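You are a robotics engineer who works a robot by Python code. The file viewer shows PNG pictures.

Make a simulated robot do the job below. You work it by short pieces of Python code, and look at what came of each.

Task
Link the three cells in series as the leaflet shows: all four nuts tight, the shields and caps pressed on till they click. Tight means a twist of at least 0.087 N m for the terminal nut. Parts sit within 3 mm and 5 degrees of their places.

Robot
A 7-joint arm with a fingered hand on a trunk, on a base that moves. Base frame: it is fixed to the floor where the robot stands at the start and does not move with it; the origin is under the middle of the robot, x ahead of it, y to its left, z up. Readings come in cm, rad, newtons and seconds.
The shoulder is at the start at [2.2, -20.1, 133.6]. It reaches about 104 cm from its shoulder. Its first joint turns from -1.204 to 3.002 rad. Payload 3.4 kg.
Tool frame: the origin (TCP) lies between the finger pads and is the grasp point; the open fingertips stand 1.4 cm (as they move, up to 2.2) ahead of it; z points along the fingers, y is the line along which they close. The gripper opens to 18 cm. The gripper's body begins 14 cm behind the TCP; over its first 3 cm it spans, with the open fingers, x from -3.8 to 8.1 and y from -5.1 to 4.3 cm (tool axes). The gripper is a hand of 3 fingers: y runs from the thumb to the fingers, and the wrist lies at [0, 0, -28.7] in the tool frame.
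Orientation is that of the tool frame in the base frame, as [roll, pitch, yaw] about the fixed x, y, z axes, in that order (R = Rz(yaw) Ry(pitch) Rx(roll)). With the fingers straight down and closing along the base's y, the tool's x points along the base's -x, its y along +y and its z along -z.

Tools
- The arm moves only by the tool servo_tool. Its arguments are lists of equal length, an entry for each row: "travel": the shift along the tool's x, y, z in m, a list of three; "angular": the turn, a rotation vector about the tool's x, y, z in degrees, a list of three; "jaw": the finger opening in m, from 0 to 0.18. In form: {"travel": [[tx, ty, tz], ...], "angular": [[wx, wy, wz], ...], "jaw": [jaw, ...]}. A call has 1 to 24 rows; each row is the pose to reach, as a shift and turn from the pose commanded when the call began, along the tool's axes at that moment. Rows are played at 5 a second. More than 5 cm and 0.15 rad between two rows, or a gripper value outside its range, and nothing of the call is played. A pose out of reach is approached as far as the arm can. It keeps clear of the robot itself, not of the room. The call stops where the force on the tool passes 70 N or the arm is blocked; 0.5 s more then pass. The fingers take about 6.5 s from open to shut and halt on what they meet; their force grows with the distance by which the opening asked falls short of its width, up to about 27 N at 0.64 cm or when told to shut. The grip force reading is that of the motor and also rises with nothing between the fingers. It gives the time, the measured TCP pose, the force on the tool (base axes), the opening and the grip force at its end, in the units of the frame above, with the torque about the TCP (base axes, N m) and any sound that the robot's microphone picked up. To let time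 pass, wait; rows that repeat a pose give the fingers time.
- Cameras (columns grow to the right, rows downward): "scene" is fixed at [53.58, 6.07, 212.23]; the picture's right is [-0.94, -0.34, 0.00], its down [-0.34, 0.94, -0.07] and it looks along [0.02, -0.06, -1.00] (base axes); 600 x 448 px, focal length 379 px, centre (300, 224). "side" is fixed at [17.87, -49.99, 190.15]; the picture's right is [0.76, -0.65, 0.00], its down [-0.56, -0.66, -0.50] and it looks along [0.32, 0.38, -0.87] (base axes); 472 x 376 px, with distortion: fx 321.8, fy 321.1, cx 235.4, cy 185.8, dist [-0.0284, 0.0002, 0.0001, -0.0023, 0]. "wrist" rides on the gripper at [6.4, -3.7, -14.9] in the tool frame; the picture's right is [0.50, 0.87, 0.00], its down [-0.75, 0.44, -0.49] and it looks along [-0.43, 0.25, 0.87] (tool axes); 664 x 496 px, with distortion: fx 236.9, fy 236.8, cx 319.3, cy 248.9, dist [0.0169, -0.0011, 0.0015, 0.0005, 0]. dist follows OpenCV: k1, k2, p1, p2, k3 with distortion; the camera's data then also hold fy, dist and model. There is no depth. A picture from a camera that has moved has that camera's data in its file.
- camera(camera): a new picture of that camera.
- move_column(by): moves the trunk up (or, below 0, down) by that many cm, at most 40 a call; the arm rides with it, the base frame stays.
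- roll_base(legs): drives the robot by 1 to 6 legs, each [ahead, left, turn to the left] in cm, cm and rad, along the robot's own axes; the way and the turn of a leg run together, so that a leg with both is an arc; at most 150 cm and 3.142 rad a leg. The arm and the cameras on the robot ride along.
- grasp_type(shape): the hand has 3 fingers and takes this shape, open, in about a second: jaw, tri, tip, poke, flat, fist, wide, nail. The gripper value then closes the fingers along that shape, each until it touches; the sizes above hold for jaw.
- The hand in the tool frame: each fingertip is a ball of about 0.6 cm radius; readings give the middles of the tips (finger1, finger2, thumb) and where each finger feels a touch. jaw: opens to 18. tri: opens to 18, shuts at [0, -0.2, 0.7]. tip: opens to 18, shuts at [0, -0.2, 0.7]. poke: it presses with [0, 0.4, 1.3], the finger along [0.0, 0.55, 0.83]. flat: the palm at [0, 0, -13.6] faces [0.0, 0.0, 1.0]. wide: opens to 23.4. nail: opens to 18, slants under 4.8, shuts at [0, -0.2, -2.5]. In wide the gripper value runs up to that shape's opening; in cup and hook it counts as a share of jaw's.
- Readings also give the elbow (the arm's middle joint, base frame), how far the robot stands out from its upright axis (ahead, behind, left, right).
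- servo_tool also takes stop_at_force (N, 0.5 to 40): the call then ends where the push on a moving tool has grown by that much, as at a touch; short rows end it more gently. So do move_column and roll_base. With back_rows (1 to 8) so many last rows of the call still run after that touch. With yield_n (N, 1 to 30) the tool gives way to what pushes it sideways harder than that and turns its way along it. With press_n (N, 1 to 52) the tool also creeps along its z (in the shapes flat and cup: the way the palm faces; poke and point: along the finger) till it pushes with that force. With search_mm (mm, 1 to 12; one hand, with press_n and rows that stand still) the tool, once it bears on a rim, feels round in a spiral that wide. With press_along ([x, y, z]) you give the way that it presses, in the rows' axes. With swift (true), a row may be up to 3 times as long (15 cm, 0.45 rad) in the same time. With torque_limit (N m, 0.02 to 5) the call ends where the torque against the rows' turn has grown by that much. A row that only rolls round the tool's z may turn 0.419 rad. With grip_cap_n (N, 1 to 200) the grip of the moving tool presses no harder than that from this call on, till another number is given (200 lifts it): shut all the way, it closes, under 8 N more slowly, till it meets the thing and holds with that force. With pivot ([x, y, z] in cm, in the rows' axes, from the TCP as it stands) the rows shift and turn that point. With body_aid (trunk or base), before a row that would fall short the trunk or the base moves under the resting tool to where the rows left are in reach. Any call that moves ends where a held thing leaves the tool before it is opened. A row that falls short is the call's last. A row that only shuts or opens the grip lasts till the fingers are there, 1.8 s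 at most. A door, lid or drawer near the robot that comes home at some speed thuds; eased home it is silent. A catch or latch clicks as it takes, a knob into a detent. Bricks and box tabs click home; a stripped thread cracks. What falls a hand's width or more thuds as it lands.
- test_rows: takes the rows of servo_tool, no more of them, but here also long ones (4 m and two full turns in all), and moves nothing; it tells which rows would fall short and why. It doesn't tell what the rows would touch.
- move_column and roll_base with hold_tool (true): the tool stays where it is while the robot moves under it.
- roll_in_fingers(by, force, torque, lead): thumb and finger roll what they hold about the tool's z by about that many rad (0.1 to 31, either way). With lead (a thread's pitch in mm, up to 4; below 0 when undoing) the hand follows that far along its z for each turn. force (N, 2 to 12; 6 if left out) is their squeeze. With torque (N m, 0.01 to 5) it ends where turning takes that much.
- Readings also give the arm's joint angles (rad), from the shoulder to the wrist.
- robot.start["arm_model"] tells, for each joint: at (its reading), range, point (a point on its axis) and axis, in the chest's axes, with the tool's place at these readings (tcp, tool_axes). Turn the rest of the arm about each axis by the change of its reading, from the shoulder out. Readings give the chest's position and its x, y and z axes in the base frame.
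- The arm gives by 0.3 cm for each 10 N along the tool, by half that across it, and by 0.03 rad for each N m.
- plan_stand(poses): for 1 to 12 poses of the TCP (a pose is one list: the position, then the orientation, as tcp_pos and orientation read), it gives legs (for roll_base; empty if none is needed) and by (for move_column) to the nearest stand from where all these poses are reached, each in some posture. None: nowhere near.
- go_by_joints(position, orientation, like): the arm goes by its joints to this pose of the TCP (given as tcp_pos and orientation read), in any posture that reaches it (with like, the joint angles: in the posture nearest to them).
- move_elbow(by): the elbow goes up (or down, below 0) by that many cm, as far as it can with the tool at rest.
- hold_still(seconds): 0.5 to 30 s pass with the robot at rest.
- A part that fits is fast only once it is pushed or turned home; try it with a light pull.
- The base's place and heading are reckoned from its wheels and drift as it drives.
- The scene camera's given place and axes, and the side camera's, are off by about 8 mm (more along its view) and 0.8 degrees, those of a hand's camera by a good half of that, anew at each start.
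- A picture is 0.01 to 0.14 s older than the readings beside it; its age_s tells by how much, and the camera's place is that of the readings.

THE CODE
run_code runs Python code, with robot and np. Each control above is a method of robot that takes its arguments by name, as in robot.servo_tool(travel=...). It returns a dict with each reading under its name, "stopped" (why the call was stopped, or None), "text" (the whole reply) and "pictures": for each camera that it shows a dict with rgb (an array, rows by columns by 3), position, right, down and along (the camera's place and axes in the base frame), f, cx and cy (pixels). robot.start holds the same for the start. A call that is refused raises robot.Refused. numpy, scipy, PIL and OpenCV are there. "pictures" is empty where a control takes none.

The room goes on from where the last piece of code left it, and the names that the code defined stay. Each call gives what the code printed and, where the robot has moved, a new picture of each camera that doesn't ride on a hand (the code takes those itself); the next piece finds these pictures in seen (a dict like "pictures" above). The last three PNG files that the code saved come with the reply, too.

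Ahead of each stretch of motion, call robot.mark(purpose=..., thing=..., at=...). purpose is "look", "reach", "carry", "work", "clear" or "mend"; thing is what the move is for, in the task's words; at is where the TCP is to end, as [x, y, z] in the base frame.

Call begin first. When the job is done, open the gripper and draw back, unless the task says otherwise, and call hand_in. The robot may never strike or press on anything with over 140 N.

Request:
begin()

```text
The code runs in /workdir/runs/start0.
time: 0.0
tcp_pos: [37.31, -57.04, 113.63]
orientation: [-3.14, -0.002, -3.14]
ft_force: [0.5, 0.1, 0.1]
torque: [0.01, -0.04, -0.01]
gripper_width: 17.99
grasp_force: 0.0
shape: jaw
fingertips: [[8.3, 4.85, 0.69], [-8.31, 4.82, 0.7], [0.02, -9.64, 0.7]]
joint angles: [1.124, 1.696, -0.909, 2.007, 1.705, -1.742, -1.232]
elbow: [0.85, -58.8, 136.35]
trunk travel left (down, up): [-44.2, 10.1]
robot x, y, heading: [0.19, -0.14, -0.0]
stands out: [46.5, 25.7, 23.9, 67.5]
chest position: [0.29, -0.87, 133.54]
chest axes: [[1.0, 0.0, -0.007], [0.0, 1.0, 0.0064], [0.007, -0.0064, 1.0]]
at 0 s; pictures: scene, side
```

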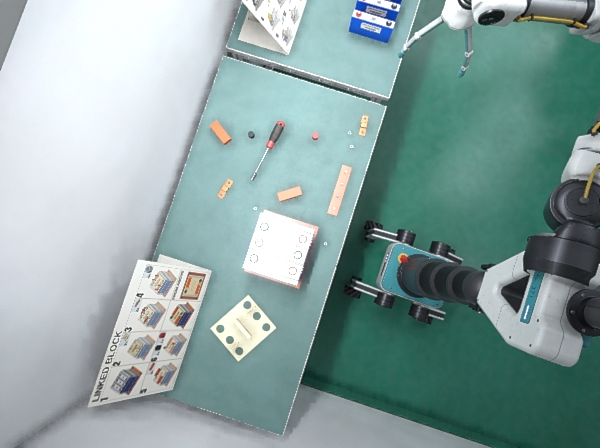

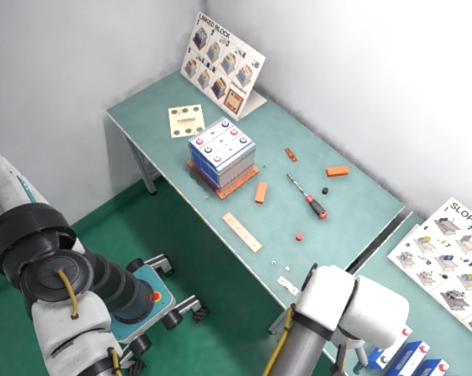

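```python
from PIL import Image
import cv2, os
print(robot.start.keys())
print(robot.start['arm_model'])
for k,p in robot.start['pictures'].items():
    print(k,{a:b for a,b in p.items() if a!='rgb'})
def crop(p,box,s,name):
    im=Image.fromarray(p['rgb'] if isinstance(p,dict) else p).crop(box)
    im=im.resize((int(im.width*s),int(im.height*s)),Image.BICUBIC); im.save(name)
P=robot.start['pictures']
crop(P['scene'],(80,230,230,420),6,'a.png')
crop(P['scene'],(190,90,400,380),4.5,'b.png')
crop(P['side'],(150,0,370,310),4.5,'c.png')
```

```text
dict_keys(['stopped', 'text', 'time', 'tcp_pos', 'orientation', 'ft_force', 'torque', 'gripper_width', 'grasp_force', 'shape', 'fingertips', 'joint angles', 'elbow', 'trunk travel left (down, up)', 'robot x, y, heading', 'stands out', 'chest position', 'chest axes', 'pictures', 'arm_model'])
{'at': [1.12434, 1.69663, -0.90914, 2.00748, 1.70571, -1.74166, -1.23133], 'range': [[-1.15192, 2.96706], [-0.40143, 2.56563], [-2.56563, 2.56563], [0.03491, 2.51327], [-2.86234, 2.86234], [-2.00713, 2.00713], [-3.00197, 3.00197]], 'point': [[1.84, -11.75, 0.13], [1.84, -19.24, 0.18], [0.53, -30.69, 0.88], [0.6, -57.71, 3.21], [12.13, -56.97, 5.64], [36.75, -55.23, 9.89], [36.79, -55.3, 4.39]], 'axis': [[0.0, -1.0, 0.0064], [-0.4307, -0.0058, -0.9025], [-0.1132, -0.9917, 0.0604], [-0.2104, 0.0833, 0.9741], [0.9278, 0.3309, 0.1721], [0.3335, -0.9426, 0.0146], [0.0069, -0.0131, -0.9999]], 'slides': [False, False, False, False, False, False, False], 'tcp': [36.95, -55.61, -18.83], 'tool_axes': [[-1.0, -0.0007, -0.0069], [-0.0006, 0.9999, -0.0131], [0.0069, -0.0131, -0.9999]]}
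scene {'position': array([ 53.58,   6.07, 212.23]), 'right': array([-0.9412, -0.3379,  0.    ]), 'down': array([-0.3372,  0.9391, -0.0657]), 'along': array([ 0.0222, -0.0618, -0.9978]), 'f': 378.8, 'cx': 300.0, 'cy': 224.0, 'age_s': 0.045}
wrist {'position': array([ 30.86, -60.75, 128.65]), 'right': array([-5.005e-01,  8.658e-01,  6.000e-04]), 'down': array([0.7547, 0.436 , 0.4903]), 'along': array([ 0.4242,  0.2458, -0.8716]), 'f': 236.9, 'cx': 319.3, 'cy': 248.9, 'fy': 236.8, 'dist': array([ 0.0169, -0.0011,  0.0015,  0.0005,  0.    ]), 'model': 'radial', 'age_s': 0.044}
side {'position': array([ 17.87, -49.99, 190.15]), 'right': array([ 0.7621, -0.6475,  0.    ]), 'down': array([-0.5607, -0.66  , -0.5   ]), 'along': array([ 0.3237,  0.381 , -0.866 ]), 'f': 321.8, 'cx': 235.4, 'cy': 185.8, 'fy': 321.1, 'dist': array([-0.0284,  0.0002,  0.0001, -0.0023,  0.    ]), 'model': 'radial', 'age_s': 0.022}
at 0 s; pictures: a.png, b.png, c.png
```

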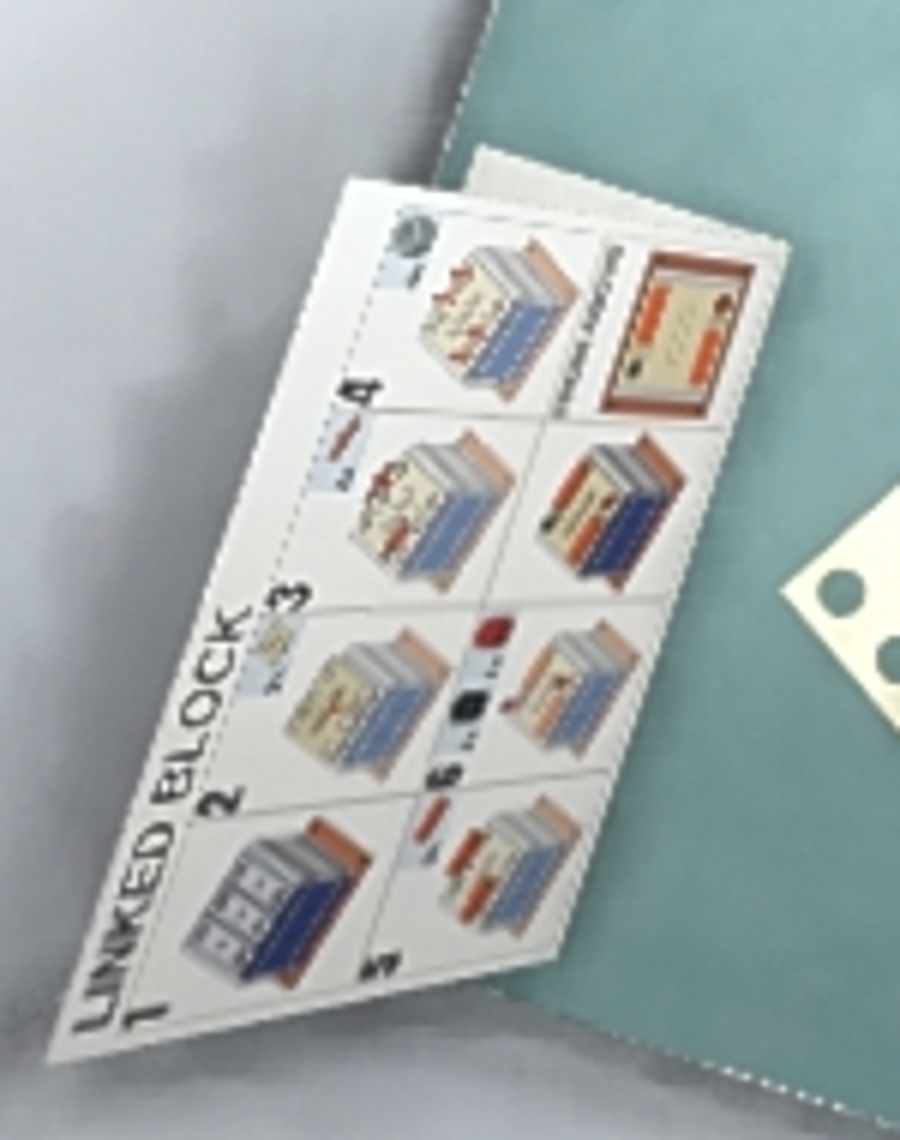

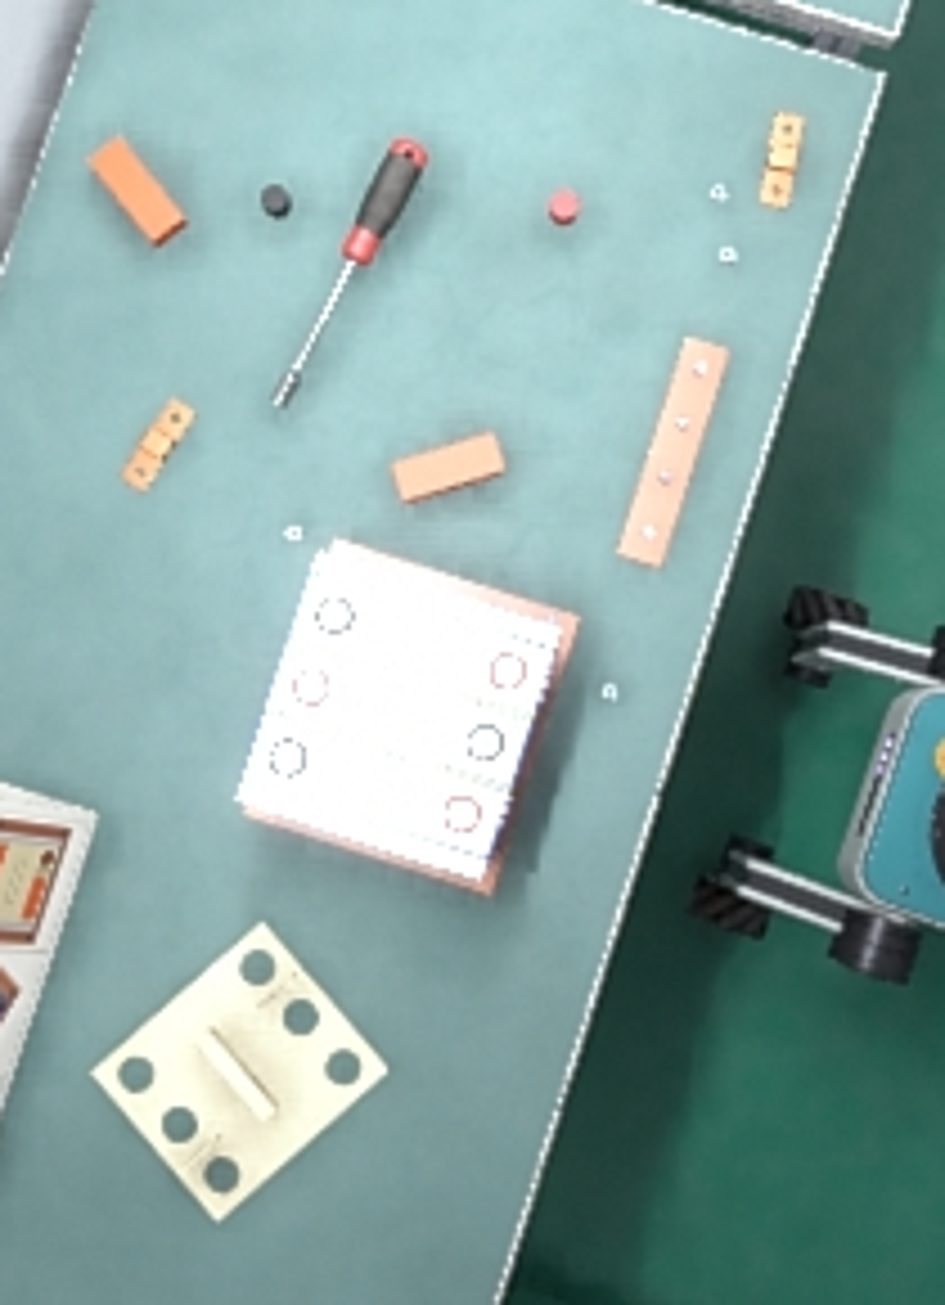

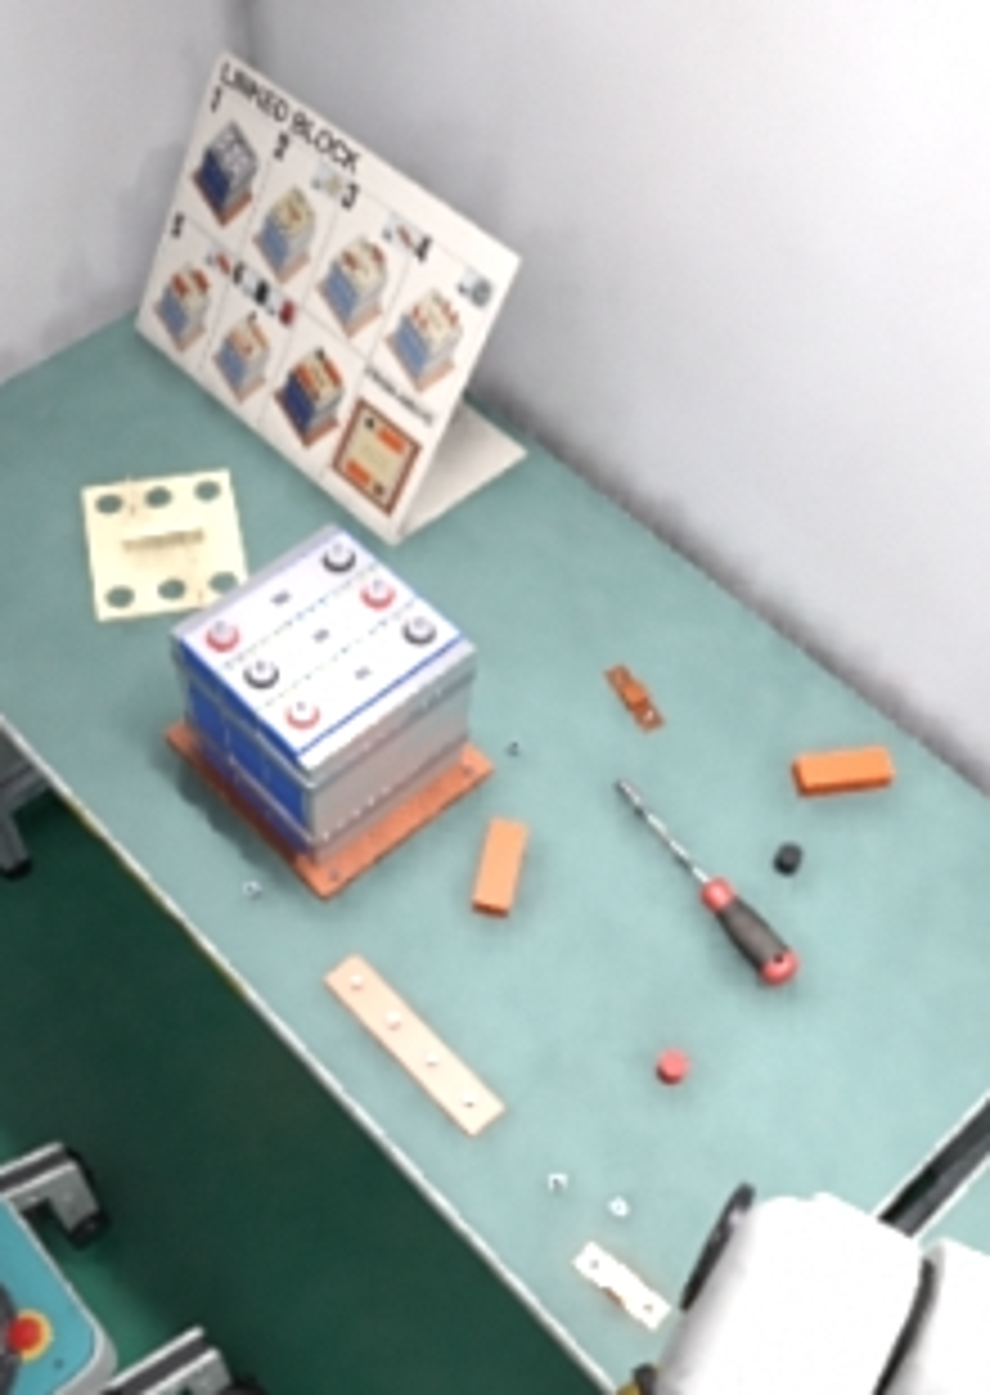

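```python
def avg(cam,n=8):
    ps=[robot.camera(camera=cam)['pictures'][cam] for i in range(n)]
    p=dict(ps[-1]); p['rgb']=np.mean([q['rgb'].astype(float) for q in ps],0).round().astype(np.uint8)
    return p
r=robot.camera(camera='wrist'); print(r['text']); 
S0=avg('scene');D0=avg('side');W0=avg('wrist',3)
print(robot.camera(camera='wrist')['text'])
def rect(p,q,w,h,name):
    H=cv2.getPerspectiveTransform(np.float32(q),np.float32([[0,0],[w,0],[w,h],[0,h]]))
    im=cv2.warpPerspective(p['rgb'],H,(w,h),flags=cv2.INTER_LANCZOS4); Image.fromarray(im).save(name)
rect(S0,[(80+48/6,230+1062/6),(80+348/6,230+178/6),(80+790/6,230+242/6),(80+556/6,230+958/6)],1400,900,'a.png')
rect(D0,[(150+225/4.5,52/4.5),(150+522/4.5,260/4.5),(150+395/4.5,545/4.5),(150+133/4.5,325/4.5)],1400,900,'b.png')
crop(W0,(0,0,664,496),2,'c.png')
```

```text
taken
taken
at 0 s; pictures: a.png, b.png, c.png
```

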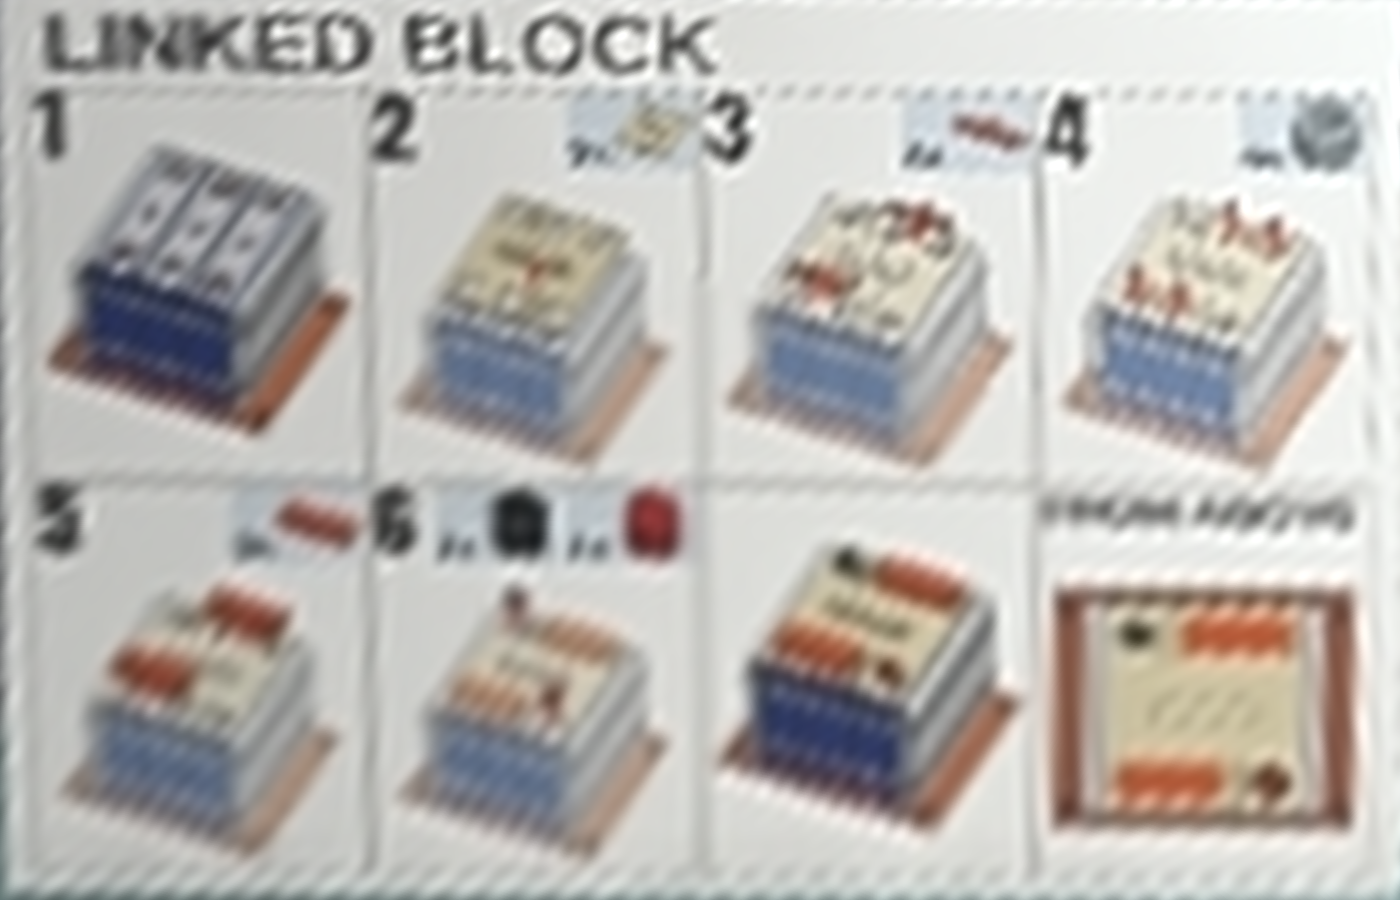

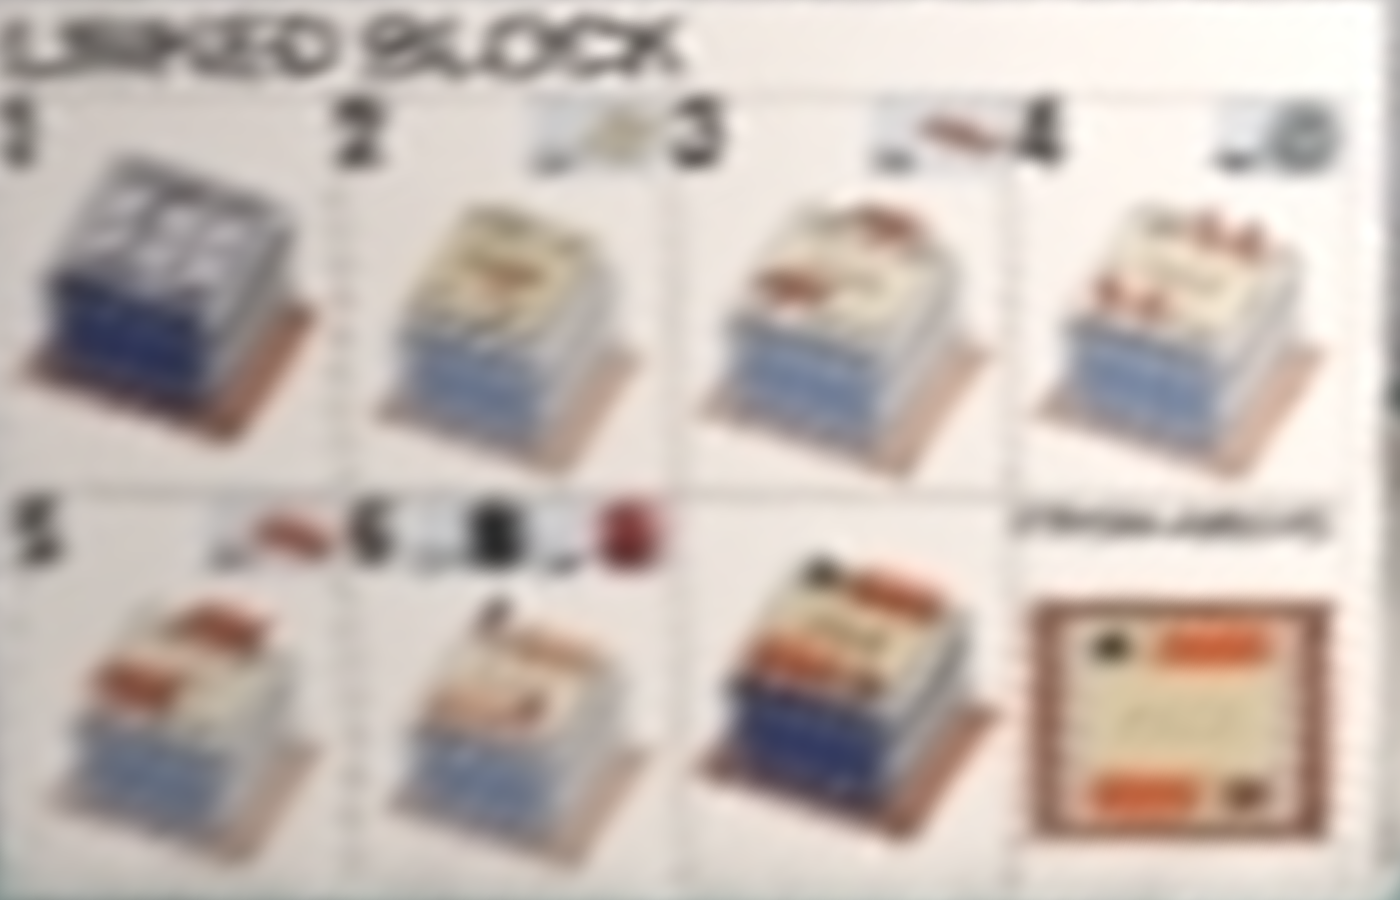

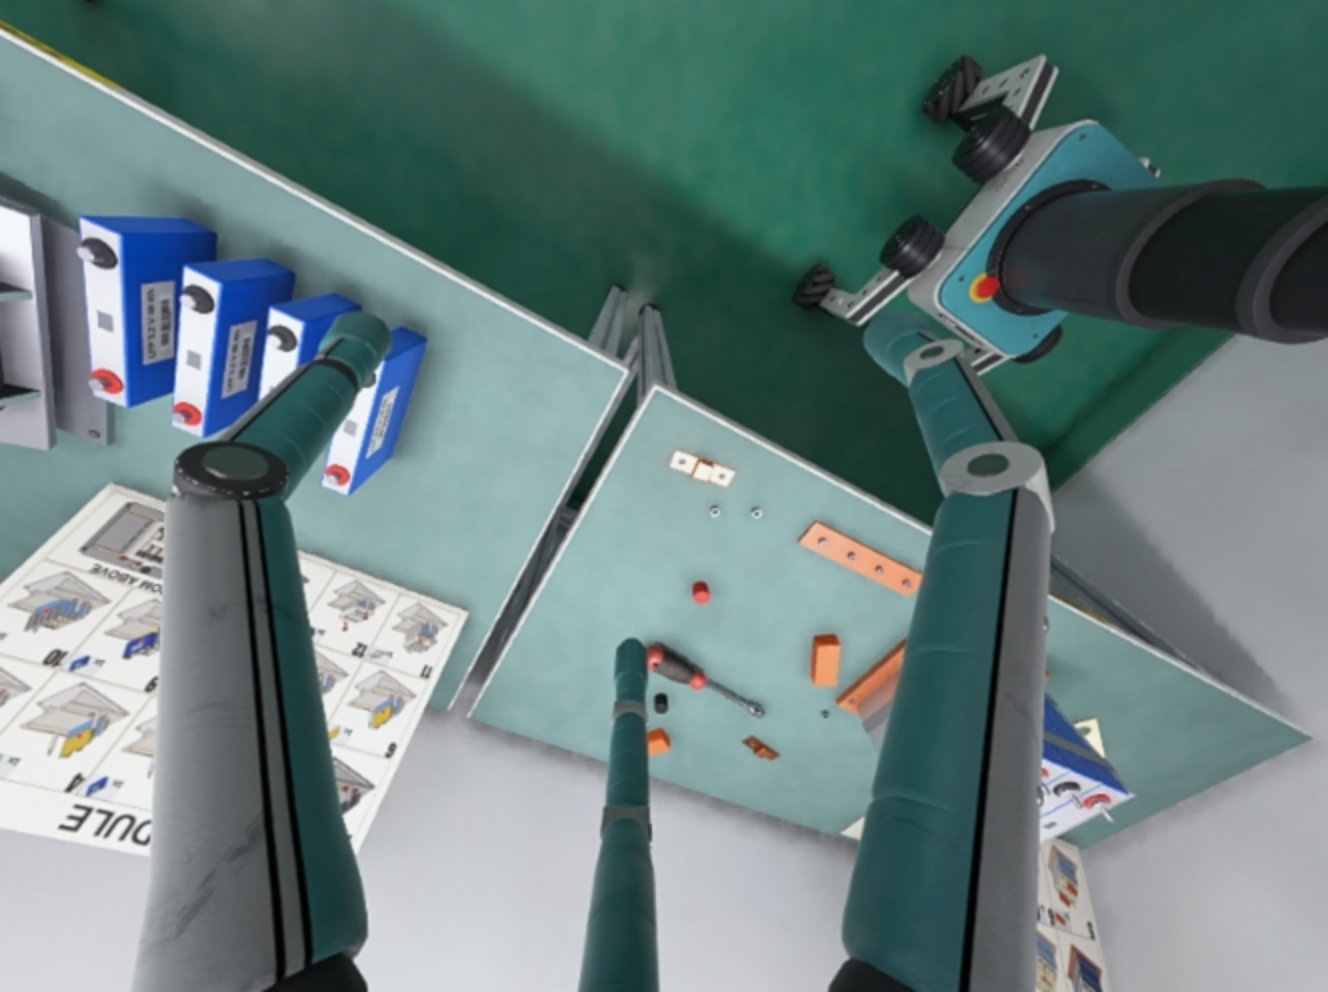

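```python
from scipy.spatial.transform import Rotation as Rot
np.set_printoptions(precision=3,suppress=True,linewidth=150)
def Kof(p): return np.array([[p['f'],0,p['cx']],[0,p.get('fy',p['f']),p['cy']],[0,0,1.]])
def Dof(p): return np.array(p.get('dist',np.zeros(5)),float)
def Rof(p):
    M=np.array([p['right'],p['down'],p['along']],float).T
    u,s,vt=np.linalg.svd(M); return u@vt
def ray(p,uv):
    n=cv2.undistortPoints(np.array([[uv]],float),Kof(p),Dof(p))[0,0]
    d=Rof(p)@np.array([n[0],n[1],1]); return np.array(p['position'],float),d/np.linalg.norm(d)
def proj(p,X):
    X=np.atleast_2d(np.array(X,float)); c=(X-p['position'])@Rof(p)
    return cv2.projectPoints(c,np.zeros(3),np.zeros(3),Kof(p),Dof(p))[0][:,0]
def onz(p,uv,z):
    o,d=ray(p,uv); return o+d*(z-o[2])/d[2]
def tri(*obs):
    A=np.zeros((3,3));b=np.zeros(3);rs=[ray(p,uv) for p,uv in obs]
    for o,d in rs:
        M=np.eye(3)-np.outer(d,d);A+=M;b+=M@o
    X=np.linalg.solve(A,b)
    return X,[round(float(np.linalg.norm(np.cross(X-o,d))),2) for o,d in rs]
sc=lambda u,v:(190+u/4.5,90+v/4.5); sd=lambda u,v:(150+u/4.5,v/4.5); wr=lambda u,v:(u/2,v/2)
pts={'nutA':(sc(719,192),sd(619,1207),wr(715,512)),'nutB':(sc(728,255),sd(557,1183),wr(757,514)),
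'nutC':(sc(610,692),sd(252,889),None),'nutD':(sc(293,533),sd(513,748),wr(826,714)),
'red':(sc(564,206),sd(673,1064),wr(701,595)),'black':(sc(275,200),sd(789,855),wr(661,705)),
'link1':(sc(782,160),sd(622,1286),wr(703,469)),'link2':(sc(158,444),sd(634,697),wr(762,748)),
'sh1':(sc(448,466),sd(501,862),wr(826,665)),'sh2':(sc(135,189),sd(845,764),None),
'NL':(sc(462,815),sd(222,636),None),'NM':(sc(485,742),sd(261,674),None),'NR':(sc(508,670),sd(303,714),None),
'FL':(sc(287,758),sd(339,558),None),'FM':(sc(310,686),sd(379,594),None),'FR':(sc(335,615),sd(420,631),None),
'pl1':(sc(90,1073),sd(228,469),None),'pl2':(sc(219,1222),sd(82,487),None),'pl3':(sc(389,1071),sd(97,620),None),
'ph1':(sc(135,1075),sd(208,490),None),'ph2':(sc(179,1124),sd(158,496),None),'ph3':(sc(222,1174),sd(109,502),None),
'ph4':(sc(257,967),sd(224,581),None),'ph5':(sc(301,1017),sd(172,588),None),'ph6':(sc(343,1067),sd(119,596),None),
'drvtip':(sc(280,404),sd(620,783),wr(762,713)),'drvend':(sc(410,142),sd(790,978),None),
'base1':(sc(580,617),sd(323,897),None),'base2':(sc(490,896),sd(166,735),None)}
for k,(a,b,c) in pts.items():
    print(k,*tri((S0,a),(D0,b)), tri((S0,a),(D0,b),(W0,c)) if c else '')
for a,b in zip([(80+48/6,230+1062/6),(80+348/6,230+178/6),(80+790/6,230+242/6),(80+556/6,230+958/6)],[(150+225/4.5,52/4.5),(150+522/4.5,260/4.5),(150+395/4.5,545/4.5),(150+133/4.5,325/4.5)]): print('leaf',tri((S0,a),(D0,b)))
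crop(D0,(160,95,270,205),10,'a.png');crop(S0,(205,285,285,370),12,'b.png');crop(W0,(320,210,470,390),7,'c.png')
```

```text
nutA [ 50.98  -38.365  81.277] [0.11, 0.11] (array([ 51.084, -38.464,  81.011]), [0.22, 0.09, 0.19])
nutB [ 48.688 -33.927  81.163] [0.14, 0.14] (array([ 48.812, -34.01 ,  80.939]), [0.27, 0.07, 0.23])
nutC [46.212  1.233 81.693] [0.37, 0.37] 
nutD [73.39  -2.119 80.59 ] [0.35, 0.35] (array([73.514, -2.079, 80.106]), [0.36, 0.39, 0.11])
red [ 62.035 -33.05   82.023] [0.2, 0.2] (array([ 62.165, -33.16 ,  81.555]), [0.27, 0.22, 0.16])
black [ 83.547 -26.098  81.585] [0.32, 0.32] (array([ 83.729, -26.156,  81.047]), [0.33, 0.38, 0.13])
link1 [ 47.145 -42.67   80.661] [0.11, 0.11] (array([ 47.23, -42.72,  80.62]), [0.2, 0.02, 0.18])
link2 [85.772 -5.168 80.533] [0.43, 0.43] (array([85.978, -5.1  , 79.823]), [0.4, 0.55, 0.19])
sh1 [ 63.686 -10.848  82.599] [0.34, 0.34] (array([ 63.907, -10.859,  81.724]), [0.44, 0.42, 0.23])
sh2 [ 94.054 -23.172  82.046] [0.39, 0.39] 
NL [53.77  12.779 98.741] [0.43, 0.43] 
NM [53.895  7.776 98.747] [0.35, 0.35] 
NR [54.065  2.762 98.625] [0.34, 0.34] 
FL [66.021 13.146 98.544] [0.47, 0.47] 
FM [66.196  8.176 98.397] [0.41, 0.41] 
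FR [66.245  3.16  98.405] [0.4, 0.4] 
pl1 [73.803 41.388 81.524] [0.67, 0.67] 
pl2 [60.744 48.116 82.492] [0.64, 0.64] 
pl3 [52.531 33.631 81.825] [0.55, 0.55] 
ph1 [70.54  40.389 81.528] [0.65, 0.65] 
ph2 [66.061 42.565 82.008] [0.6, 0.6] 
ph3 [61.736 44.823 82.325] [0.61, 0.61] 
ph4 [64.593 29.735 81.69 ] [0.58, 0.58] 
ph5 [60.154 32.059 81.99 ] [0.57, 0.57] 
ph6 [55.823 34.543 81.927] [0.48, 0.48] 
drvtip [ 77.774 -11.237  81.15 ] [0.4, 0.4] (array([ 77.963, -11.237,  80.549]), [0.43, 0.45, 0.14])
drvend [ 75.136 -33.987  81.311] [0.18, 0.18] 
base1 [50.268 -3.374 81.924] [0.33, 0.33] 
base2 [49.781 18.782 81.748] [0.55, 0.55] 
leaf (array([ 93.911,  64.975, 106.855]), [0.99, 0.99])
leaf (array([ 95.576,  23.771, 106.301]), [0.63, 0.63])
leaf (array([80.251, 22.847, 81.259]), [0.69, 0.69])
leaf (array([78.262, 64.056, 82.671]), [0.68, 0.68])
at 0 s; pictures: a.png, b.png, c.png
```

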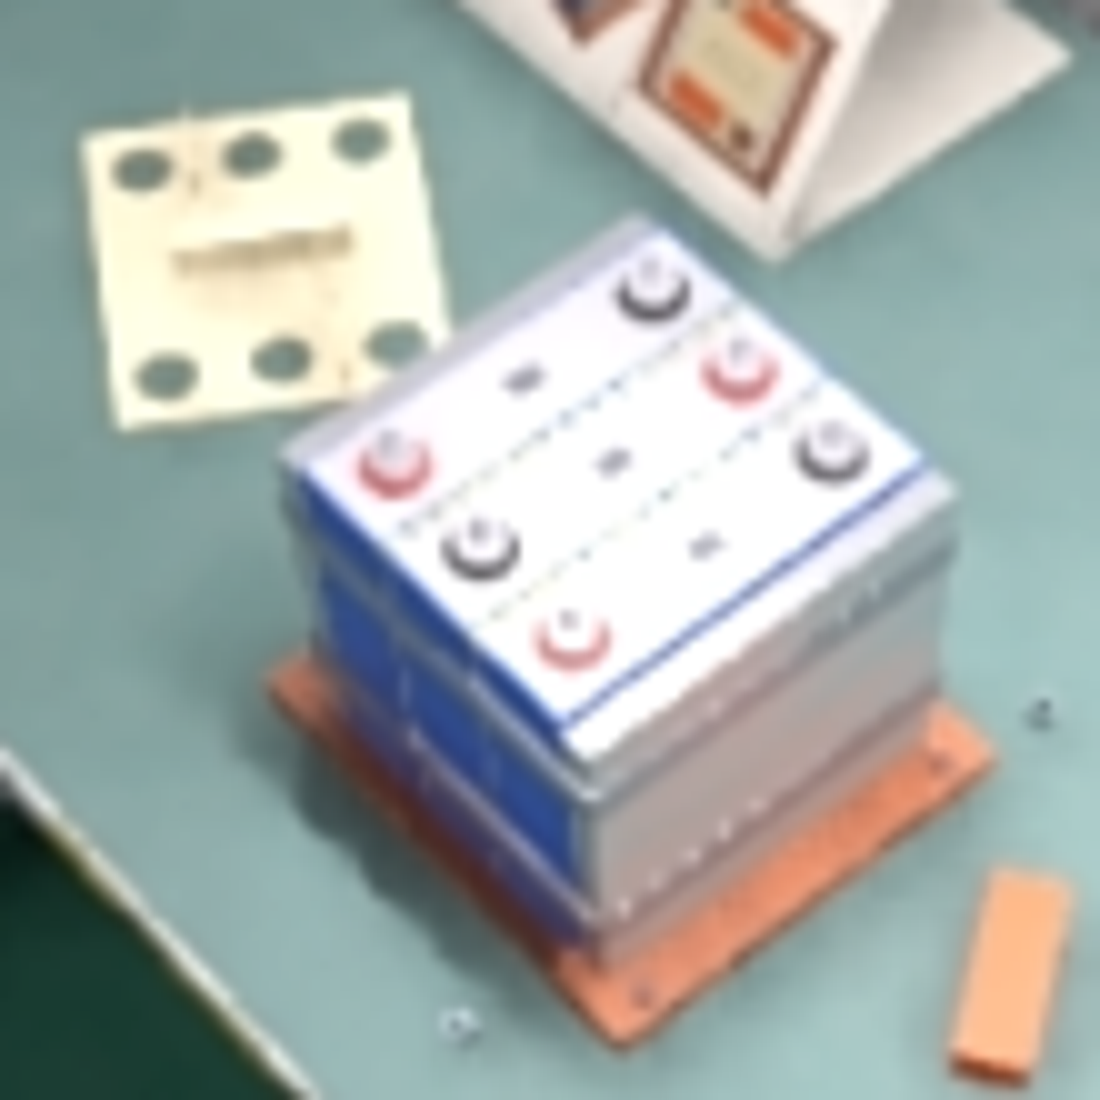

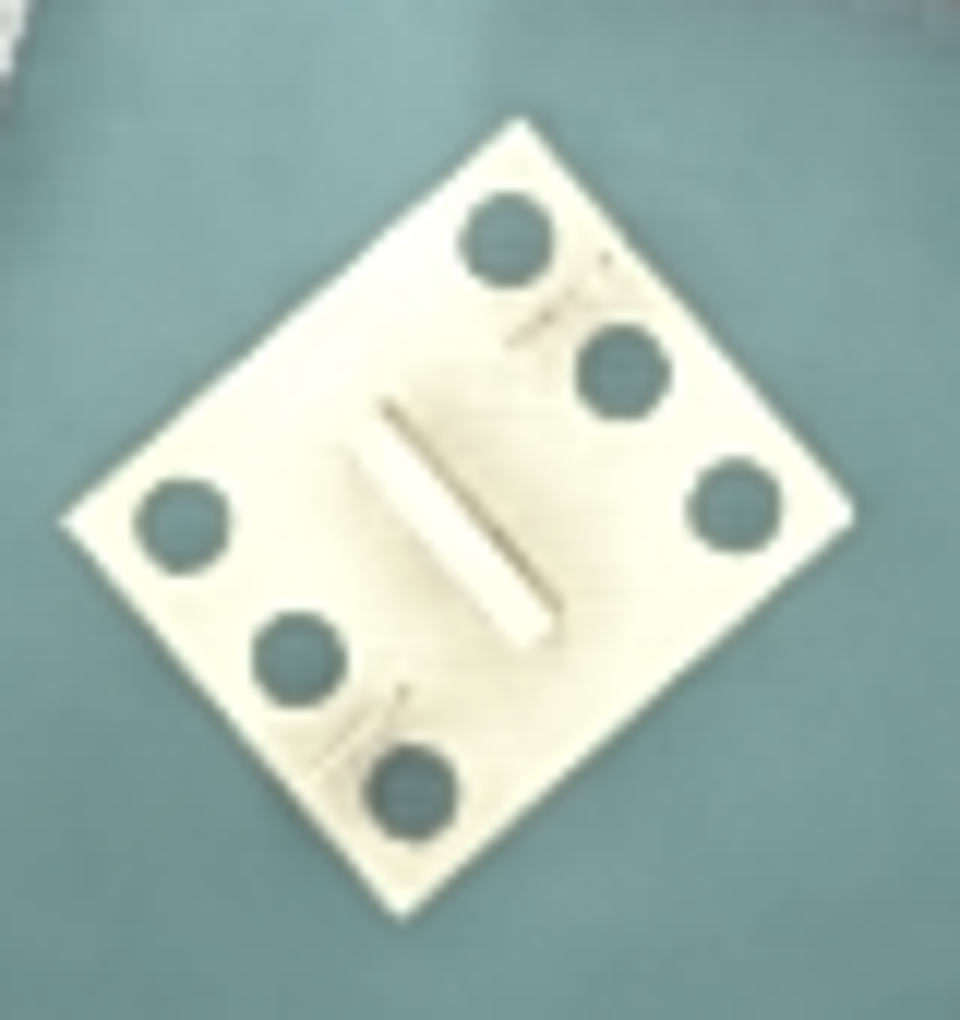

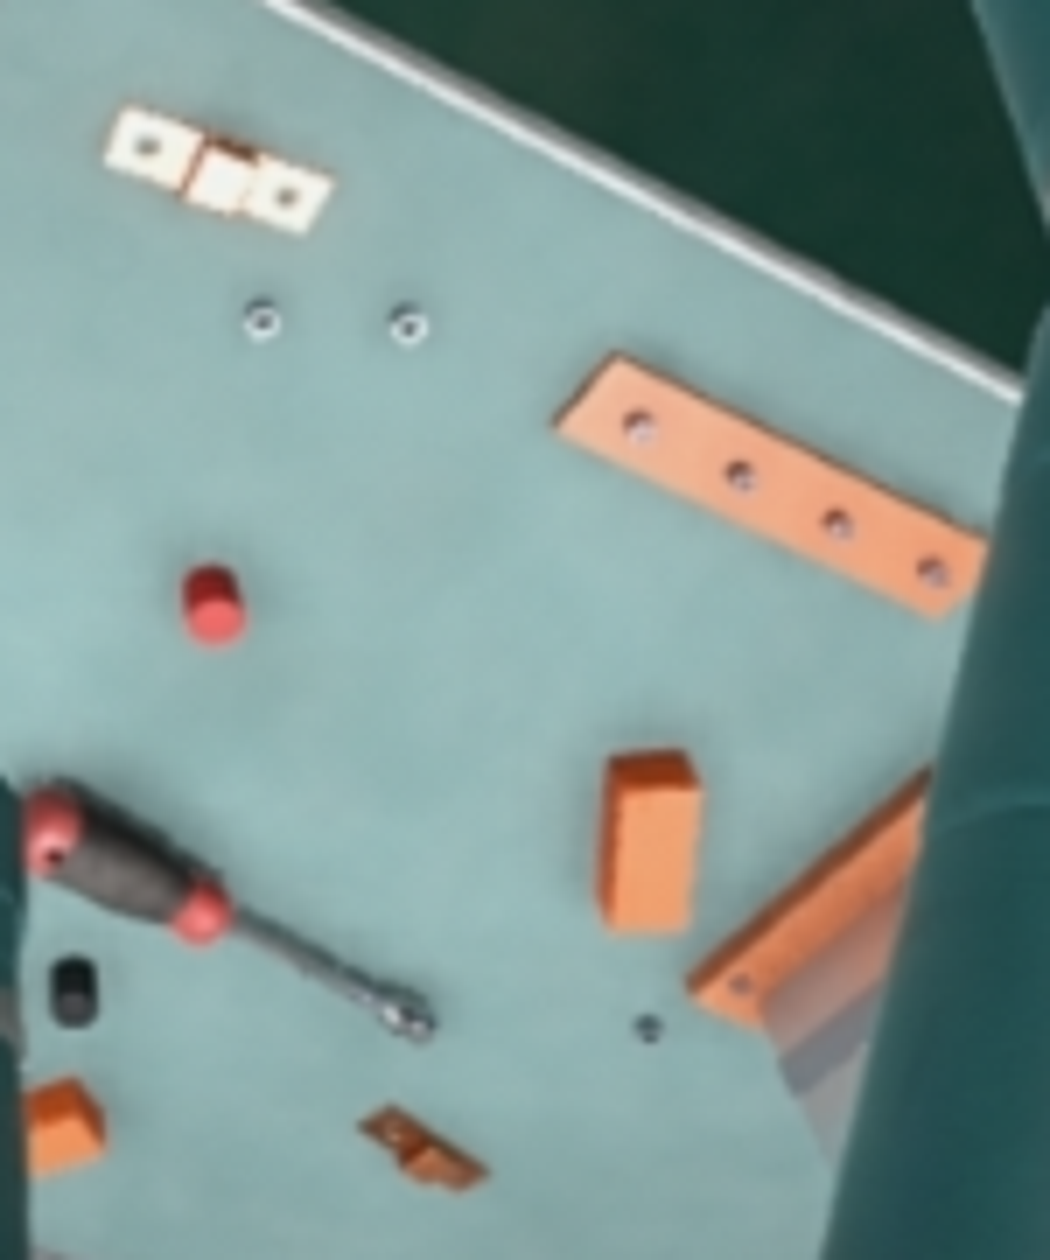

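```python
for uv,z in [((364,231),5),((346,286),5),((387,105),80),((282,435),80),((224,57),80),((403,259),35),((385,265),30)]: print(uv,onz(S0,uv,z))
R0=np.diag([-1.,1,-1])
def Rpsi(psi): return Rot.from_euler('z',psi,degrees=True).as_matrix()@R0
def eul(R): return Rot.from_matrix(R).as_euler('xyz').tolist()
poses=[(63,37,81,-27),(54,13,106,-88),(47,-43,78,-88),(86,-5,78,-80),(51,-38,78,0),(46,1,78,-90),(73,-2,78,-30),(64,-11,81,-30),(94,-23,81,-30),(84,-26,81,0),(54,3,106,0)]
print(robot.plan_stand(poses=[[*p[:3],*eul(Rpsi(p[3]))] for p in poses]))
AM=robot.start['arm_model']
q0=np.array(AM['at']);PT=np.array(AM['point']);AX=np.array(AM['axis']);AX/=np.linalg.norm(AX,axis=1)[:,None];RG=np.array(AM['range'])
def fk(q):
    R=np.eye(3);t=np.zeros(3);ps=[]
    for i in range(7):
        ps.append(R@PT[i]+t)
        Ri=Rot.from_rotvec(AX[i]*(q[i]-q0[i])).as_matrix()
        t=R@(PT[i]-Ri@PT[i])+t;R=R@Ri
    return R@np.array(AM['tcp'])+t,R@np.array(AM['tool_axes']).T,np.array(ps)
print(fk(q0))
crop(S0,(330,0,600,380),3,'a.png');crop(D0,(0,150,472,376),2.5,'b.png')
```

```text
(364, 231) [ 23.908 -14.996   5.   ]
(346, 286) [23.319 16.52   5.   ]
(387, 105) [ 41.668 -52.719  80.   ]
(282, 435) [38.126 67.091 80.   ]
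(224, 57) [102.669 -49.621  80.   ]
(403, 259) [ 6.82  -5.746 35.   ]
(385, 265) [12.692 -0.457 30.   ]
{'stopped': None, 'text': 'legs: [[22.5, 7.5, 0.0]]\nby: -20.0', 'legs': [[22.5, 7.5, 0.0]], 'by': -20.0, 'pictures': {}}
(array([ 36.95, -55.61, -18.83]), array([[-1.   , -0.001,  0.007],
       [-0.001,  1.   , -0.013],
       [-0.007, -0.013, -1.   ]]), array([[  1.84, -11.75,   0.13],
       [  1.84, -19.24,   0.18],
       [  0.53, -30.69,   0.88],
       [  0.6 , -57.71,   3.21],
       [ 12.13, -56.97,   5.64],
       [ 36.75, -55.23,   9.89],
       [ 36.79, -55.3 ,   4.39]]))
at 0 s; pictures: scene, side, a.png, b.png
```

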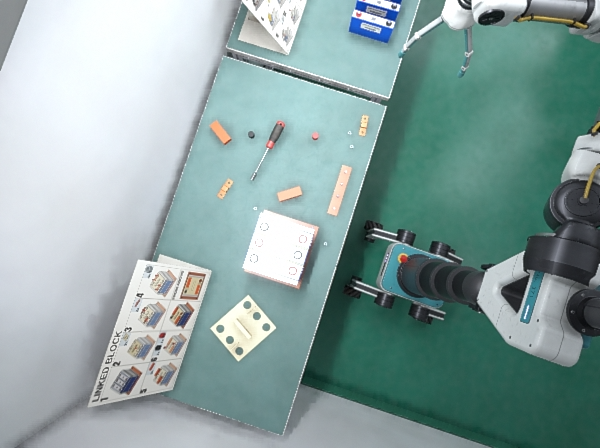

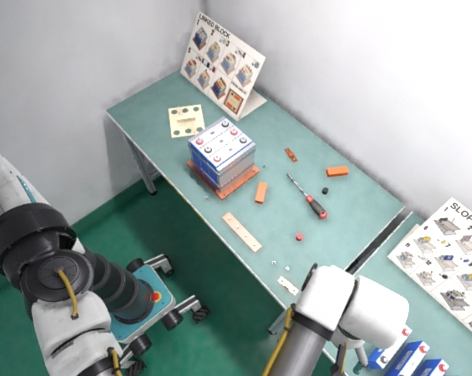

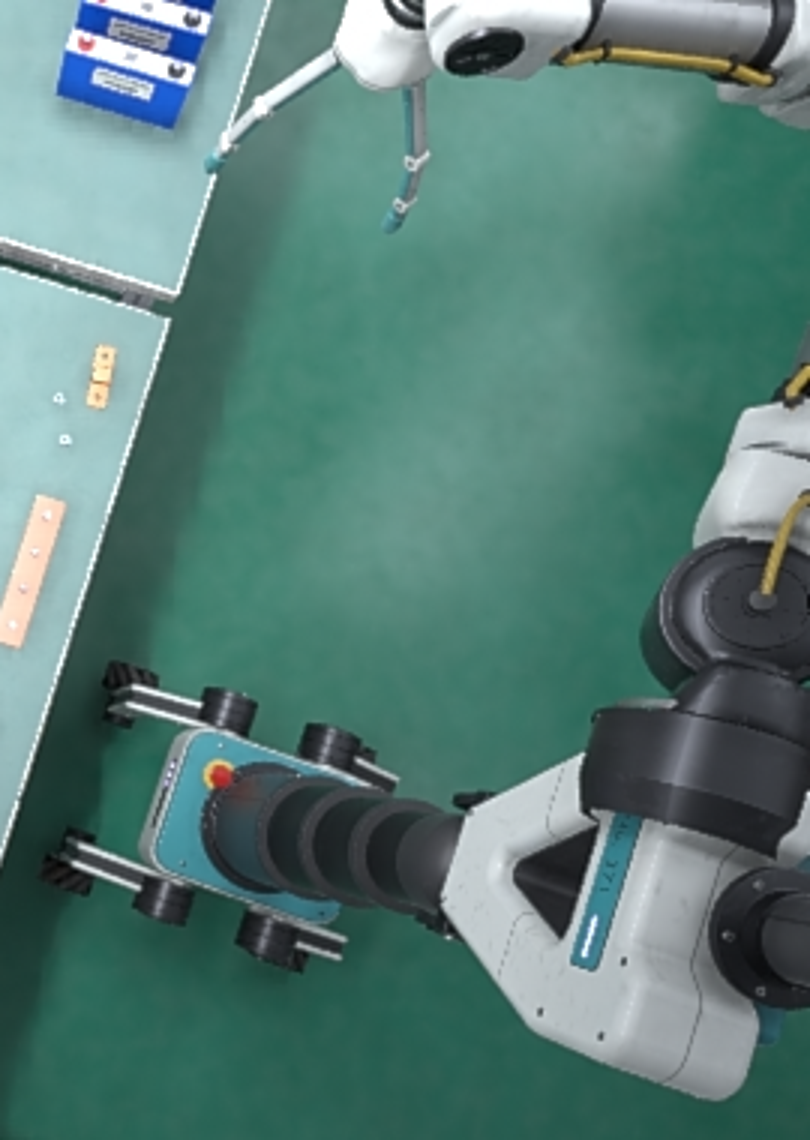

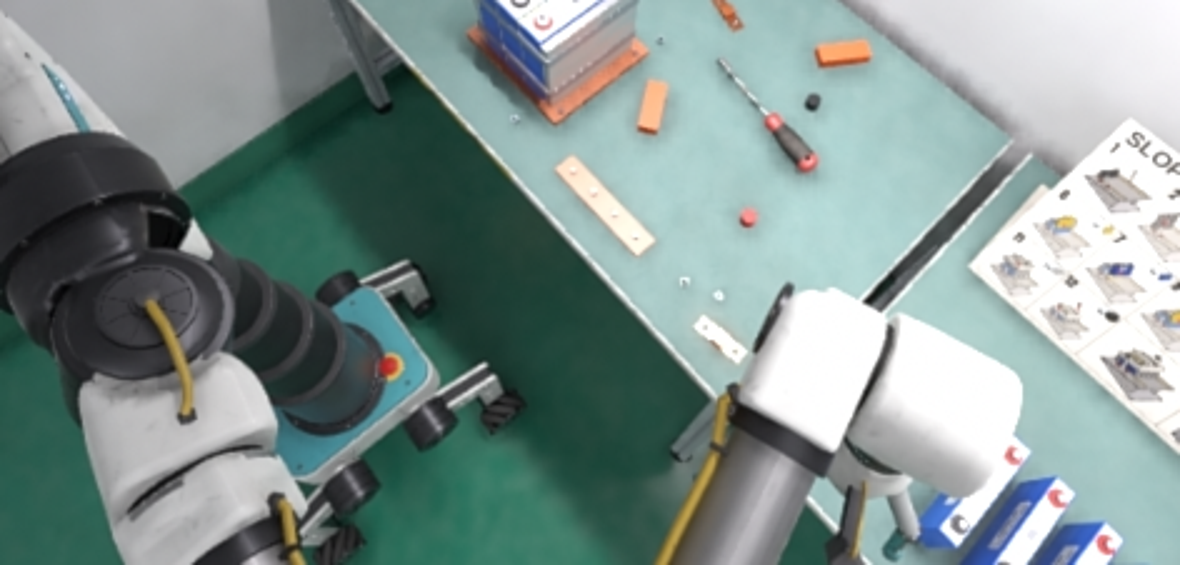

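```python
from scipy.optimize import least_squares
def ik(p,R,stand,qi=None):
    bx,by,h,dz=stand
    Rb=Rot.from_euler('z',h).as_matrix(); c=np.array([bx,by,133.54+dz])+Rb@np.array([0.1,-0.73,0])
    pl=Rb.T@(np.array(p,float)-c);Rl=Rb.T@R
    qi=q0 if qi is None else qi
    mid=RG.mean(1);hw=(RG[:,1]-RG[:,0])/2
    def f(q):
        a,b,_=fk(q);return np.r_[a-pl,30*Rot.from_matrix(b@Rl.T).as_rotvec(),0.3*((q-mid)/hw)**3]
    s=least_squares(f,qi,bounds=(RG[:,0],RG[:,1]),max_nfev=60)
    return s.x,np.linalg.norm(s.fun[:6]),c+Rb@fk(s.x)[2][3]
for st in [(19,14,0,-6),(23,12,0,-12),(21,10,0.15,-10)]:
    print(st)
    for p in poses:
        q,e,el=ik(p[:3],Rpsi(p[3]),st); print('  ',p,q.round(2),round(e,2),el.round(0),round(np.minimum(q-RG[:,0],RG[:,1]-q).min(),2))
```

```text
(19, 14, 0, -6)
   (63, 37, 81, -27) [ 1.27 -0.11 -1.74  1.52  1.28 -1.42  0.58] 0.0 [ 57.   1. 116.] 0.29
   (54, 13, 106, -88) [ 1.97  0.55 -1.71  2.41  1.86 -1.37  1.77] 0.01 [ 53. -23. 141.] 0.1
   (47, -43, 78, -88) [ 0.22  1.77 -1.05  2.05  1.35 -0.75  0.4 ] 0.0 [ 21. -44. 133.] 0.47
   (86, -5, 78, -80) [ 1.21  0.49 -1.53  1.22  1.32 -1.34  0.58] 0.0 [ 54. -21. 116.] 0.67
   (51, -38, 78, 0) [ 0.2   1.66 -0.91  2.09  1.27 -0.91 -1.  ] 0.0 [ 23. -45. 129.] 0.43
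   (46, 1, 78, -90) [ 0.38  0.84 -1.22  2.51  0.65 -1.76  1.43] 0.03 [ 32. -33. 102.] 0.0
   (73, -2, 78, -30) [ 1.17  0.72 -1.61  1.8   1.21 -1.35  0.08] 0.0 [ 50. -29. 116.] 0.66
   (64, -11, 81, -30) [ 1.08  1.05 -1.53  2.14  1.16 -1.38  0.07] 0.0 [ 40. -38. 118.] 0.37
   (94, -23, 81, -30) [ 1.32  0.31 -1.57  0.36  1.56 -1.3  -0.99] 1.24 [ 57. -15. 119.] 0.32
   (84, -26, 81, 0) [ 1.22  0.79 -1.46  1.21  1.39 -1.35 -1.15] 0.0 [ 49. -31. 118.] 0.66
   (54, 3, 106, 0) [ 2.47  0.66 -2.24  2.51  2.01 -1.03 -0.08] 0.11 [ 42. -27. 152.] 0.0
(23, 12, 0, -12)
   (63, 37, 81, -27) [ 1.42 -0.14 -1.75  1.65  1.41 -1.43  0.72] 0.0 [ 62.   1. 115.] 0.26
   (54, 13, 106, -88) [ 2.11  0.5  -1.59  2.42  2.07 -1.38  1.83] 0.01 [ 55. -23. 140.] 0.1
   (47, -43, 78, -88) [ 0.43  1.95 -1.23  2.25  1.37 -0.76  0.42] 0.0 [ 21. -45. 133.] 0.27
   (86, -5, 78, -80) [ 1.34  0.6  -1.62  1.52  1.39 -1.38  0.76] 0.0 [ 58. -27. 114.] 0.63
   (51, -38, 78, 0) [ 0.35  1.86 -1.06  2.29  1.3  -0.87 -0.95] 0.0 [ 24. -46. 130.] 0.22
   (46, 1, 78, -90) [ 0.4   0.66 -1.13  2.51  0.78 -2.01  1.48] 5.26 [ 39. -29.  93.] 0.0
   (73, -2, 78, -30) [ 1.31  0.77 -1.67  2.01  1.28 -1.39  0.23] 0.0 [ 54. -33. 114.] 0.5
   (64, -11, 81, -30) [ 1.23  1.11 -1.59  2.34  1.24 -1.44  0.2 ] 0.0 [ 44. -41. 115.] 0.17
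   (94, -23, 81, -30) [ 1.36  0.6  -1.51  0.99  1.47 -1.43 -0.66] 0.0 [ 58. -27. 115.] 0.58
   (84, -26, 81, 0) [ 1.33  0.94 -1.54  1.52  1.45 -1.4  -0.98] 0.0 [ 49. -37. 116.] 0.61
   (54, 3, 106, 0) [ 2.82  0.48 -2.28  2.51  2.42 -0.91 -0.26] 0.06 [ 38. -23. 155.] 0.0
(21, 10, 0.15, -10)
   (63, 37, 81, -27) [ 1.39 -0.04 -1.75  1.61  1.38 -1.41  0.73] 0.0 [ 62.   1. 116.] 0.36
   (54, 13, 106, -88) [ 2.08  0.58 -1.65  2.44  2.   -1.38  1.91] 0.01 [ 58. -23. 140.] 0.08
   (47, -43, 78, -88) [ 0.29  2.04 -1.34  2.27  1.24 -0.52  0.61] 0.0 [ 28. -45. 138.] 0.24
   (86, -5, 78, -80) [ 1.27  0.73 -1.57  1.53  1.36 -1.36  0.8 ] 0.0 [ 58. -28. 115.] 0.65
   (51, -38, 78, 0) [ 0.3   1.95 -1.22  2.32  1.19 -0.68 -0.79] 0.0 [ 29. -46. 135.] 0.2
   (46, 1, 78, -90) [ 0.18  0.65 -0.98  2.51  0.61 -2.01  1.45] 4.12 [ 37. -30.  93.] 0.0
   (73, -2, 78, -30) [ 1.22  0.88 -1.61  2.01  1.23 -1.38  0.27] 0.0 [ 55. -33. 114.] 0.5
   (64, -11, 81, -30) [ 1.07  1.22 -1.48  2.35  1.18 -1.42  0.25] 0.0 [ 45. -42. 116.] 0.17
   (94, -23, 81, -30) [ 1.3   0.76 -1.47  1.06  1.45 -1.4  -0.6 ] 0.0 [ 58. -29. 116.] 0.61
   (84, -26, 81, 0) [ 1.23  1.08 -1.46  1.56  1.42 -1.37 -0.94] 0.0 [ 50. -39. 117.] 0.64
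   (54, 3, 106, 0) [ 2.97  0.26 -2.53  2.51  2.65 -0.69 -0.44] 0.04 [ 36. -16. 160.] 0.0
at 0 s; pictures: none, as the robot has not moved
```

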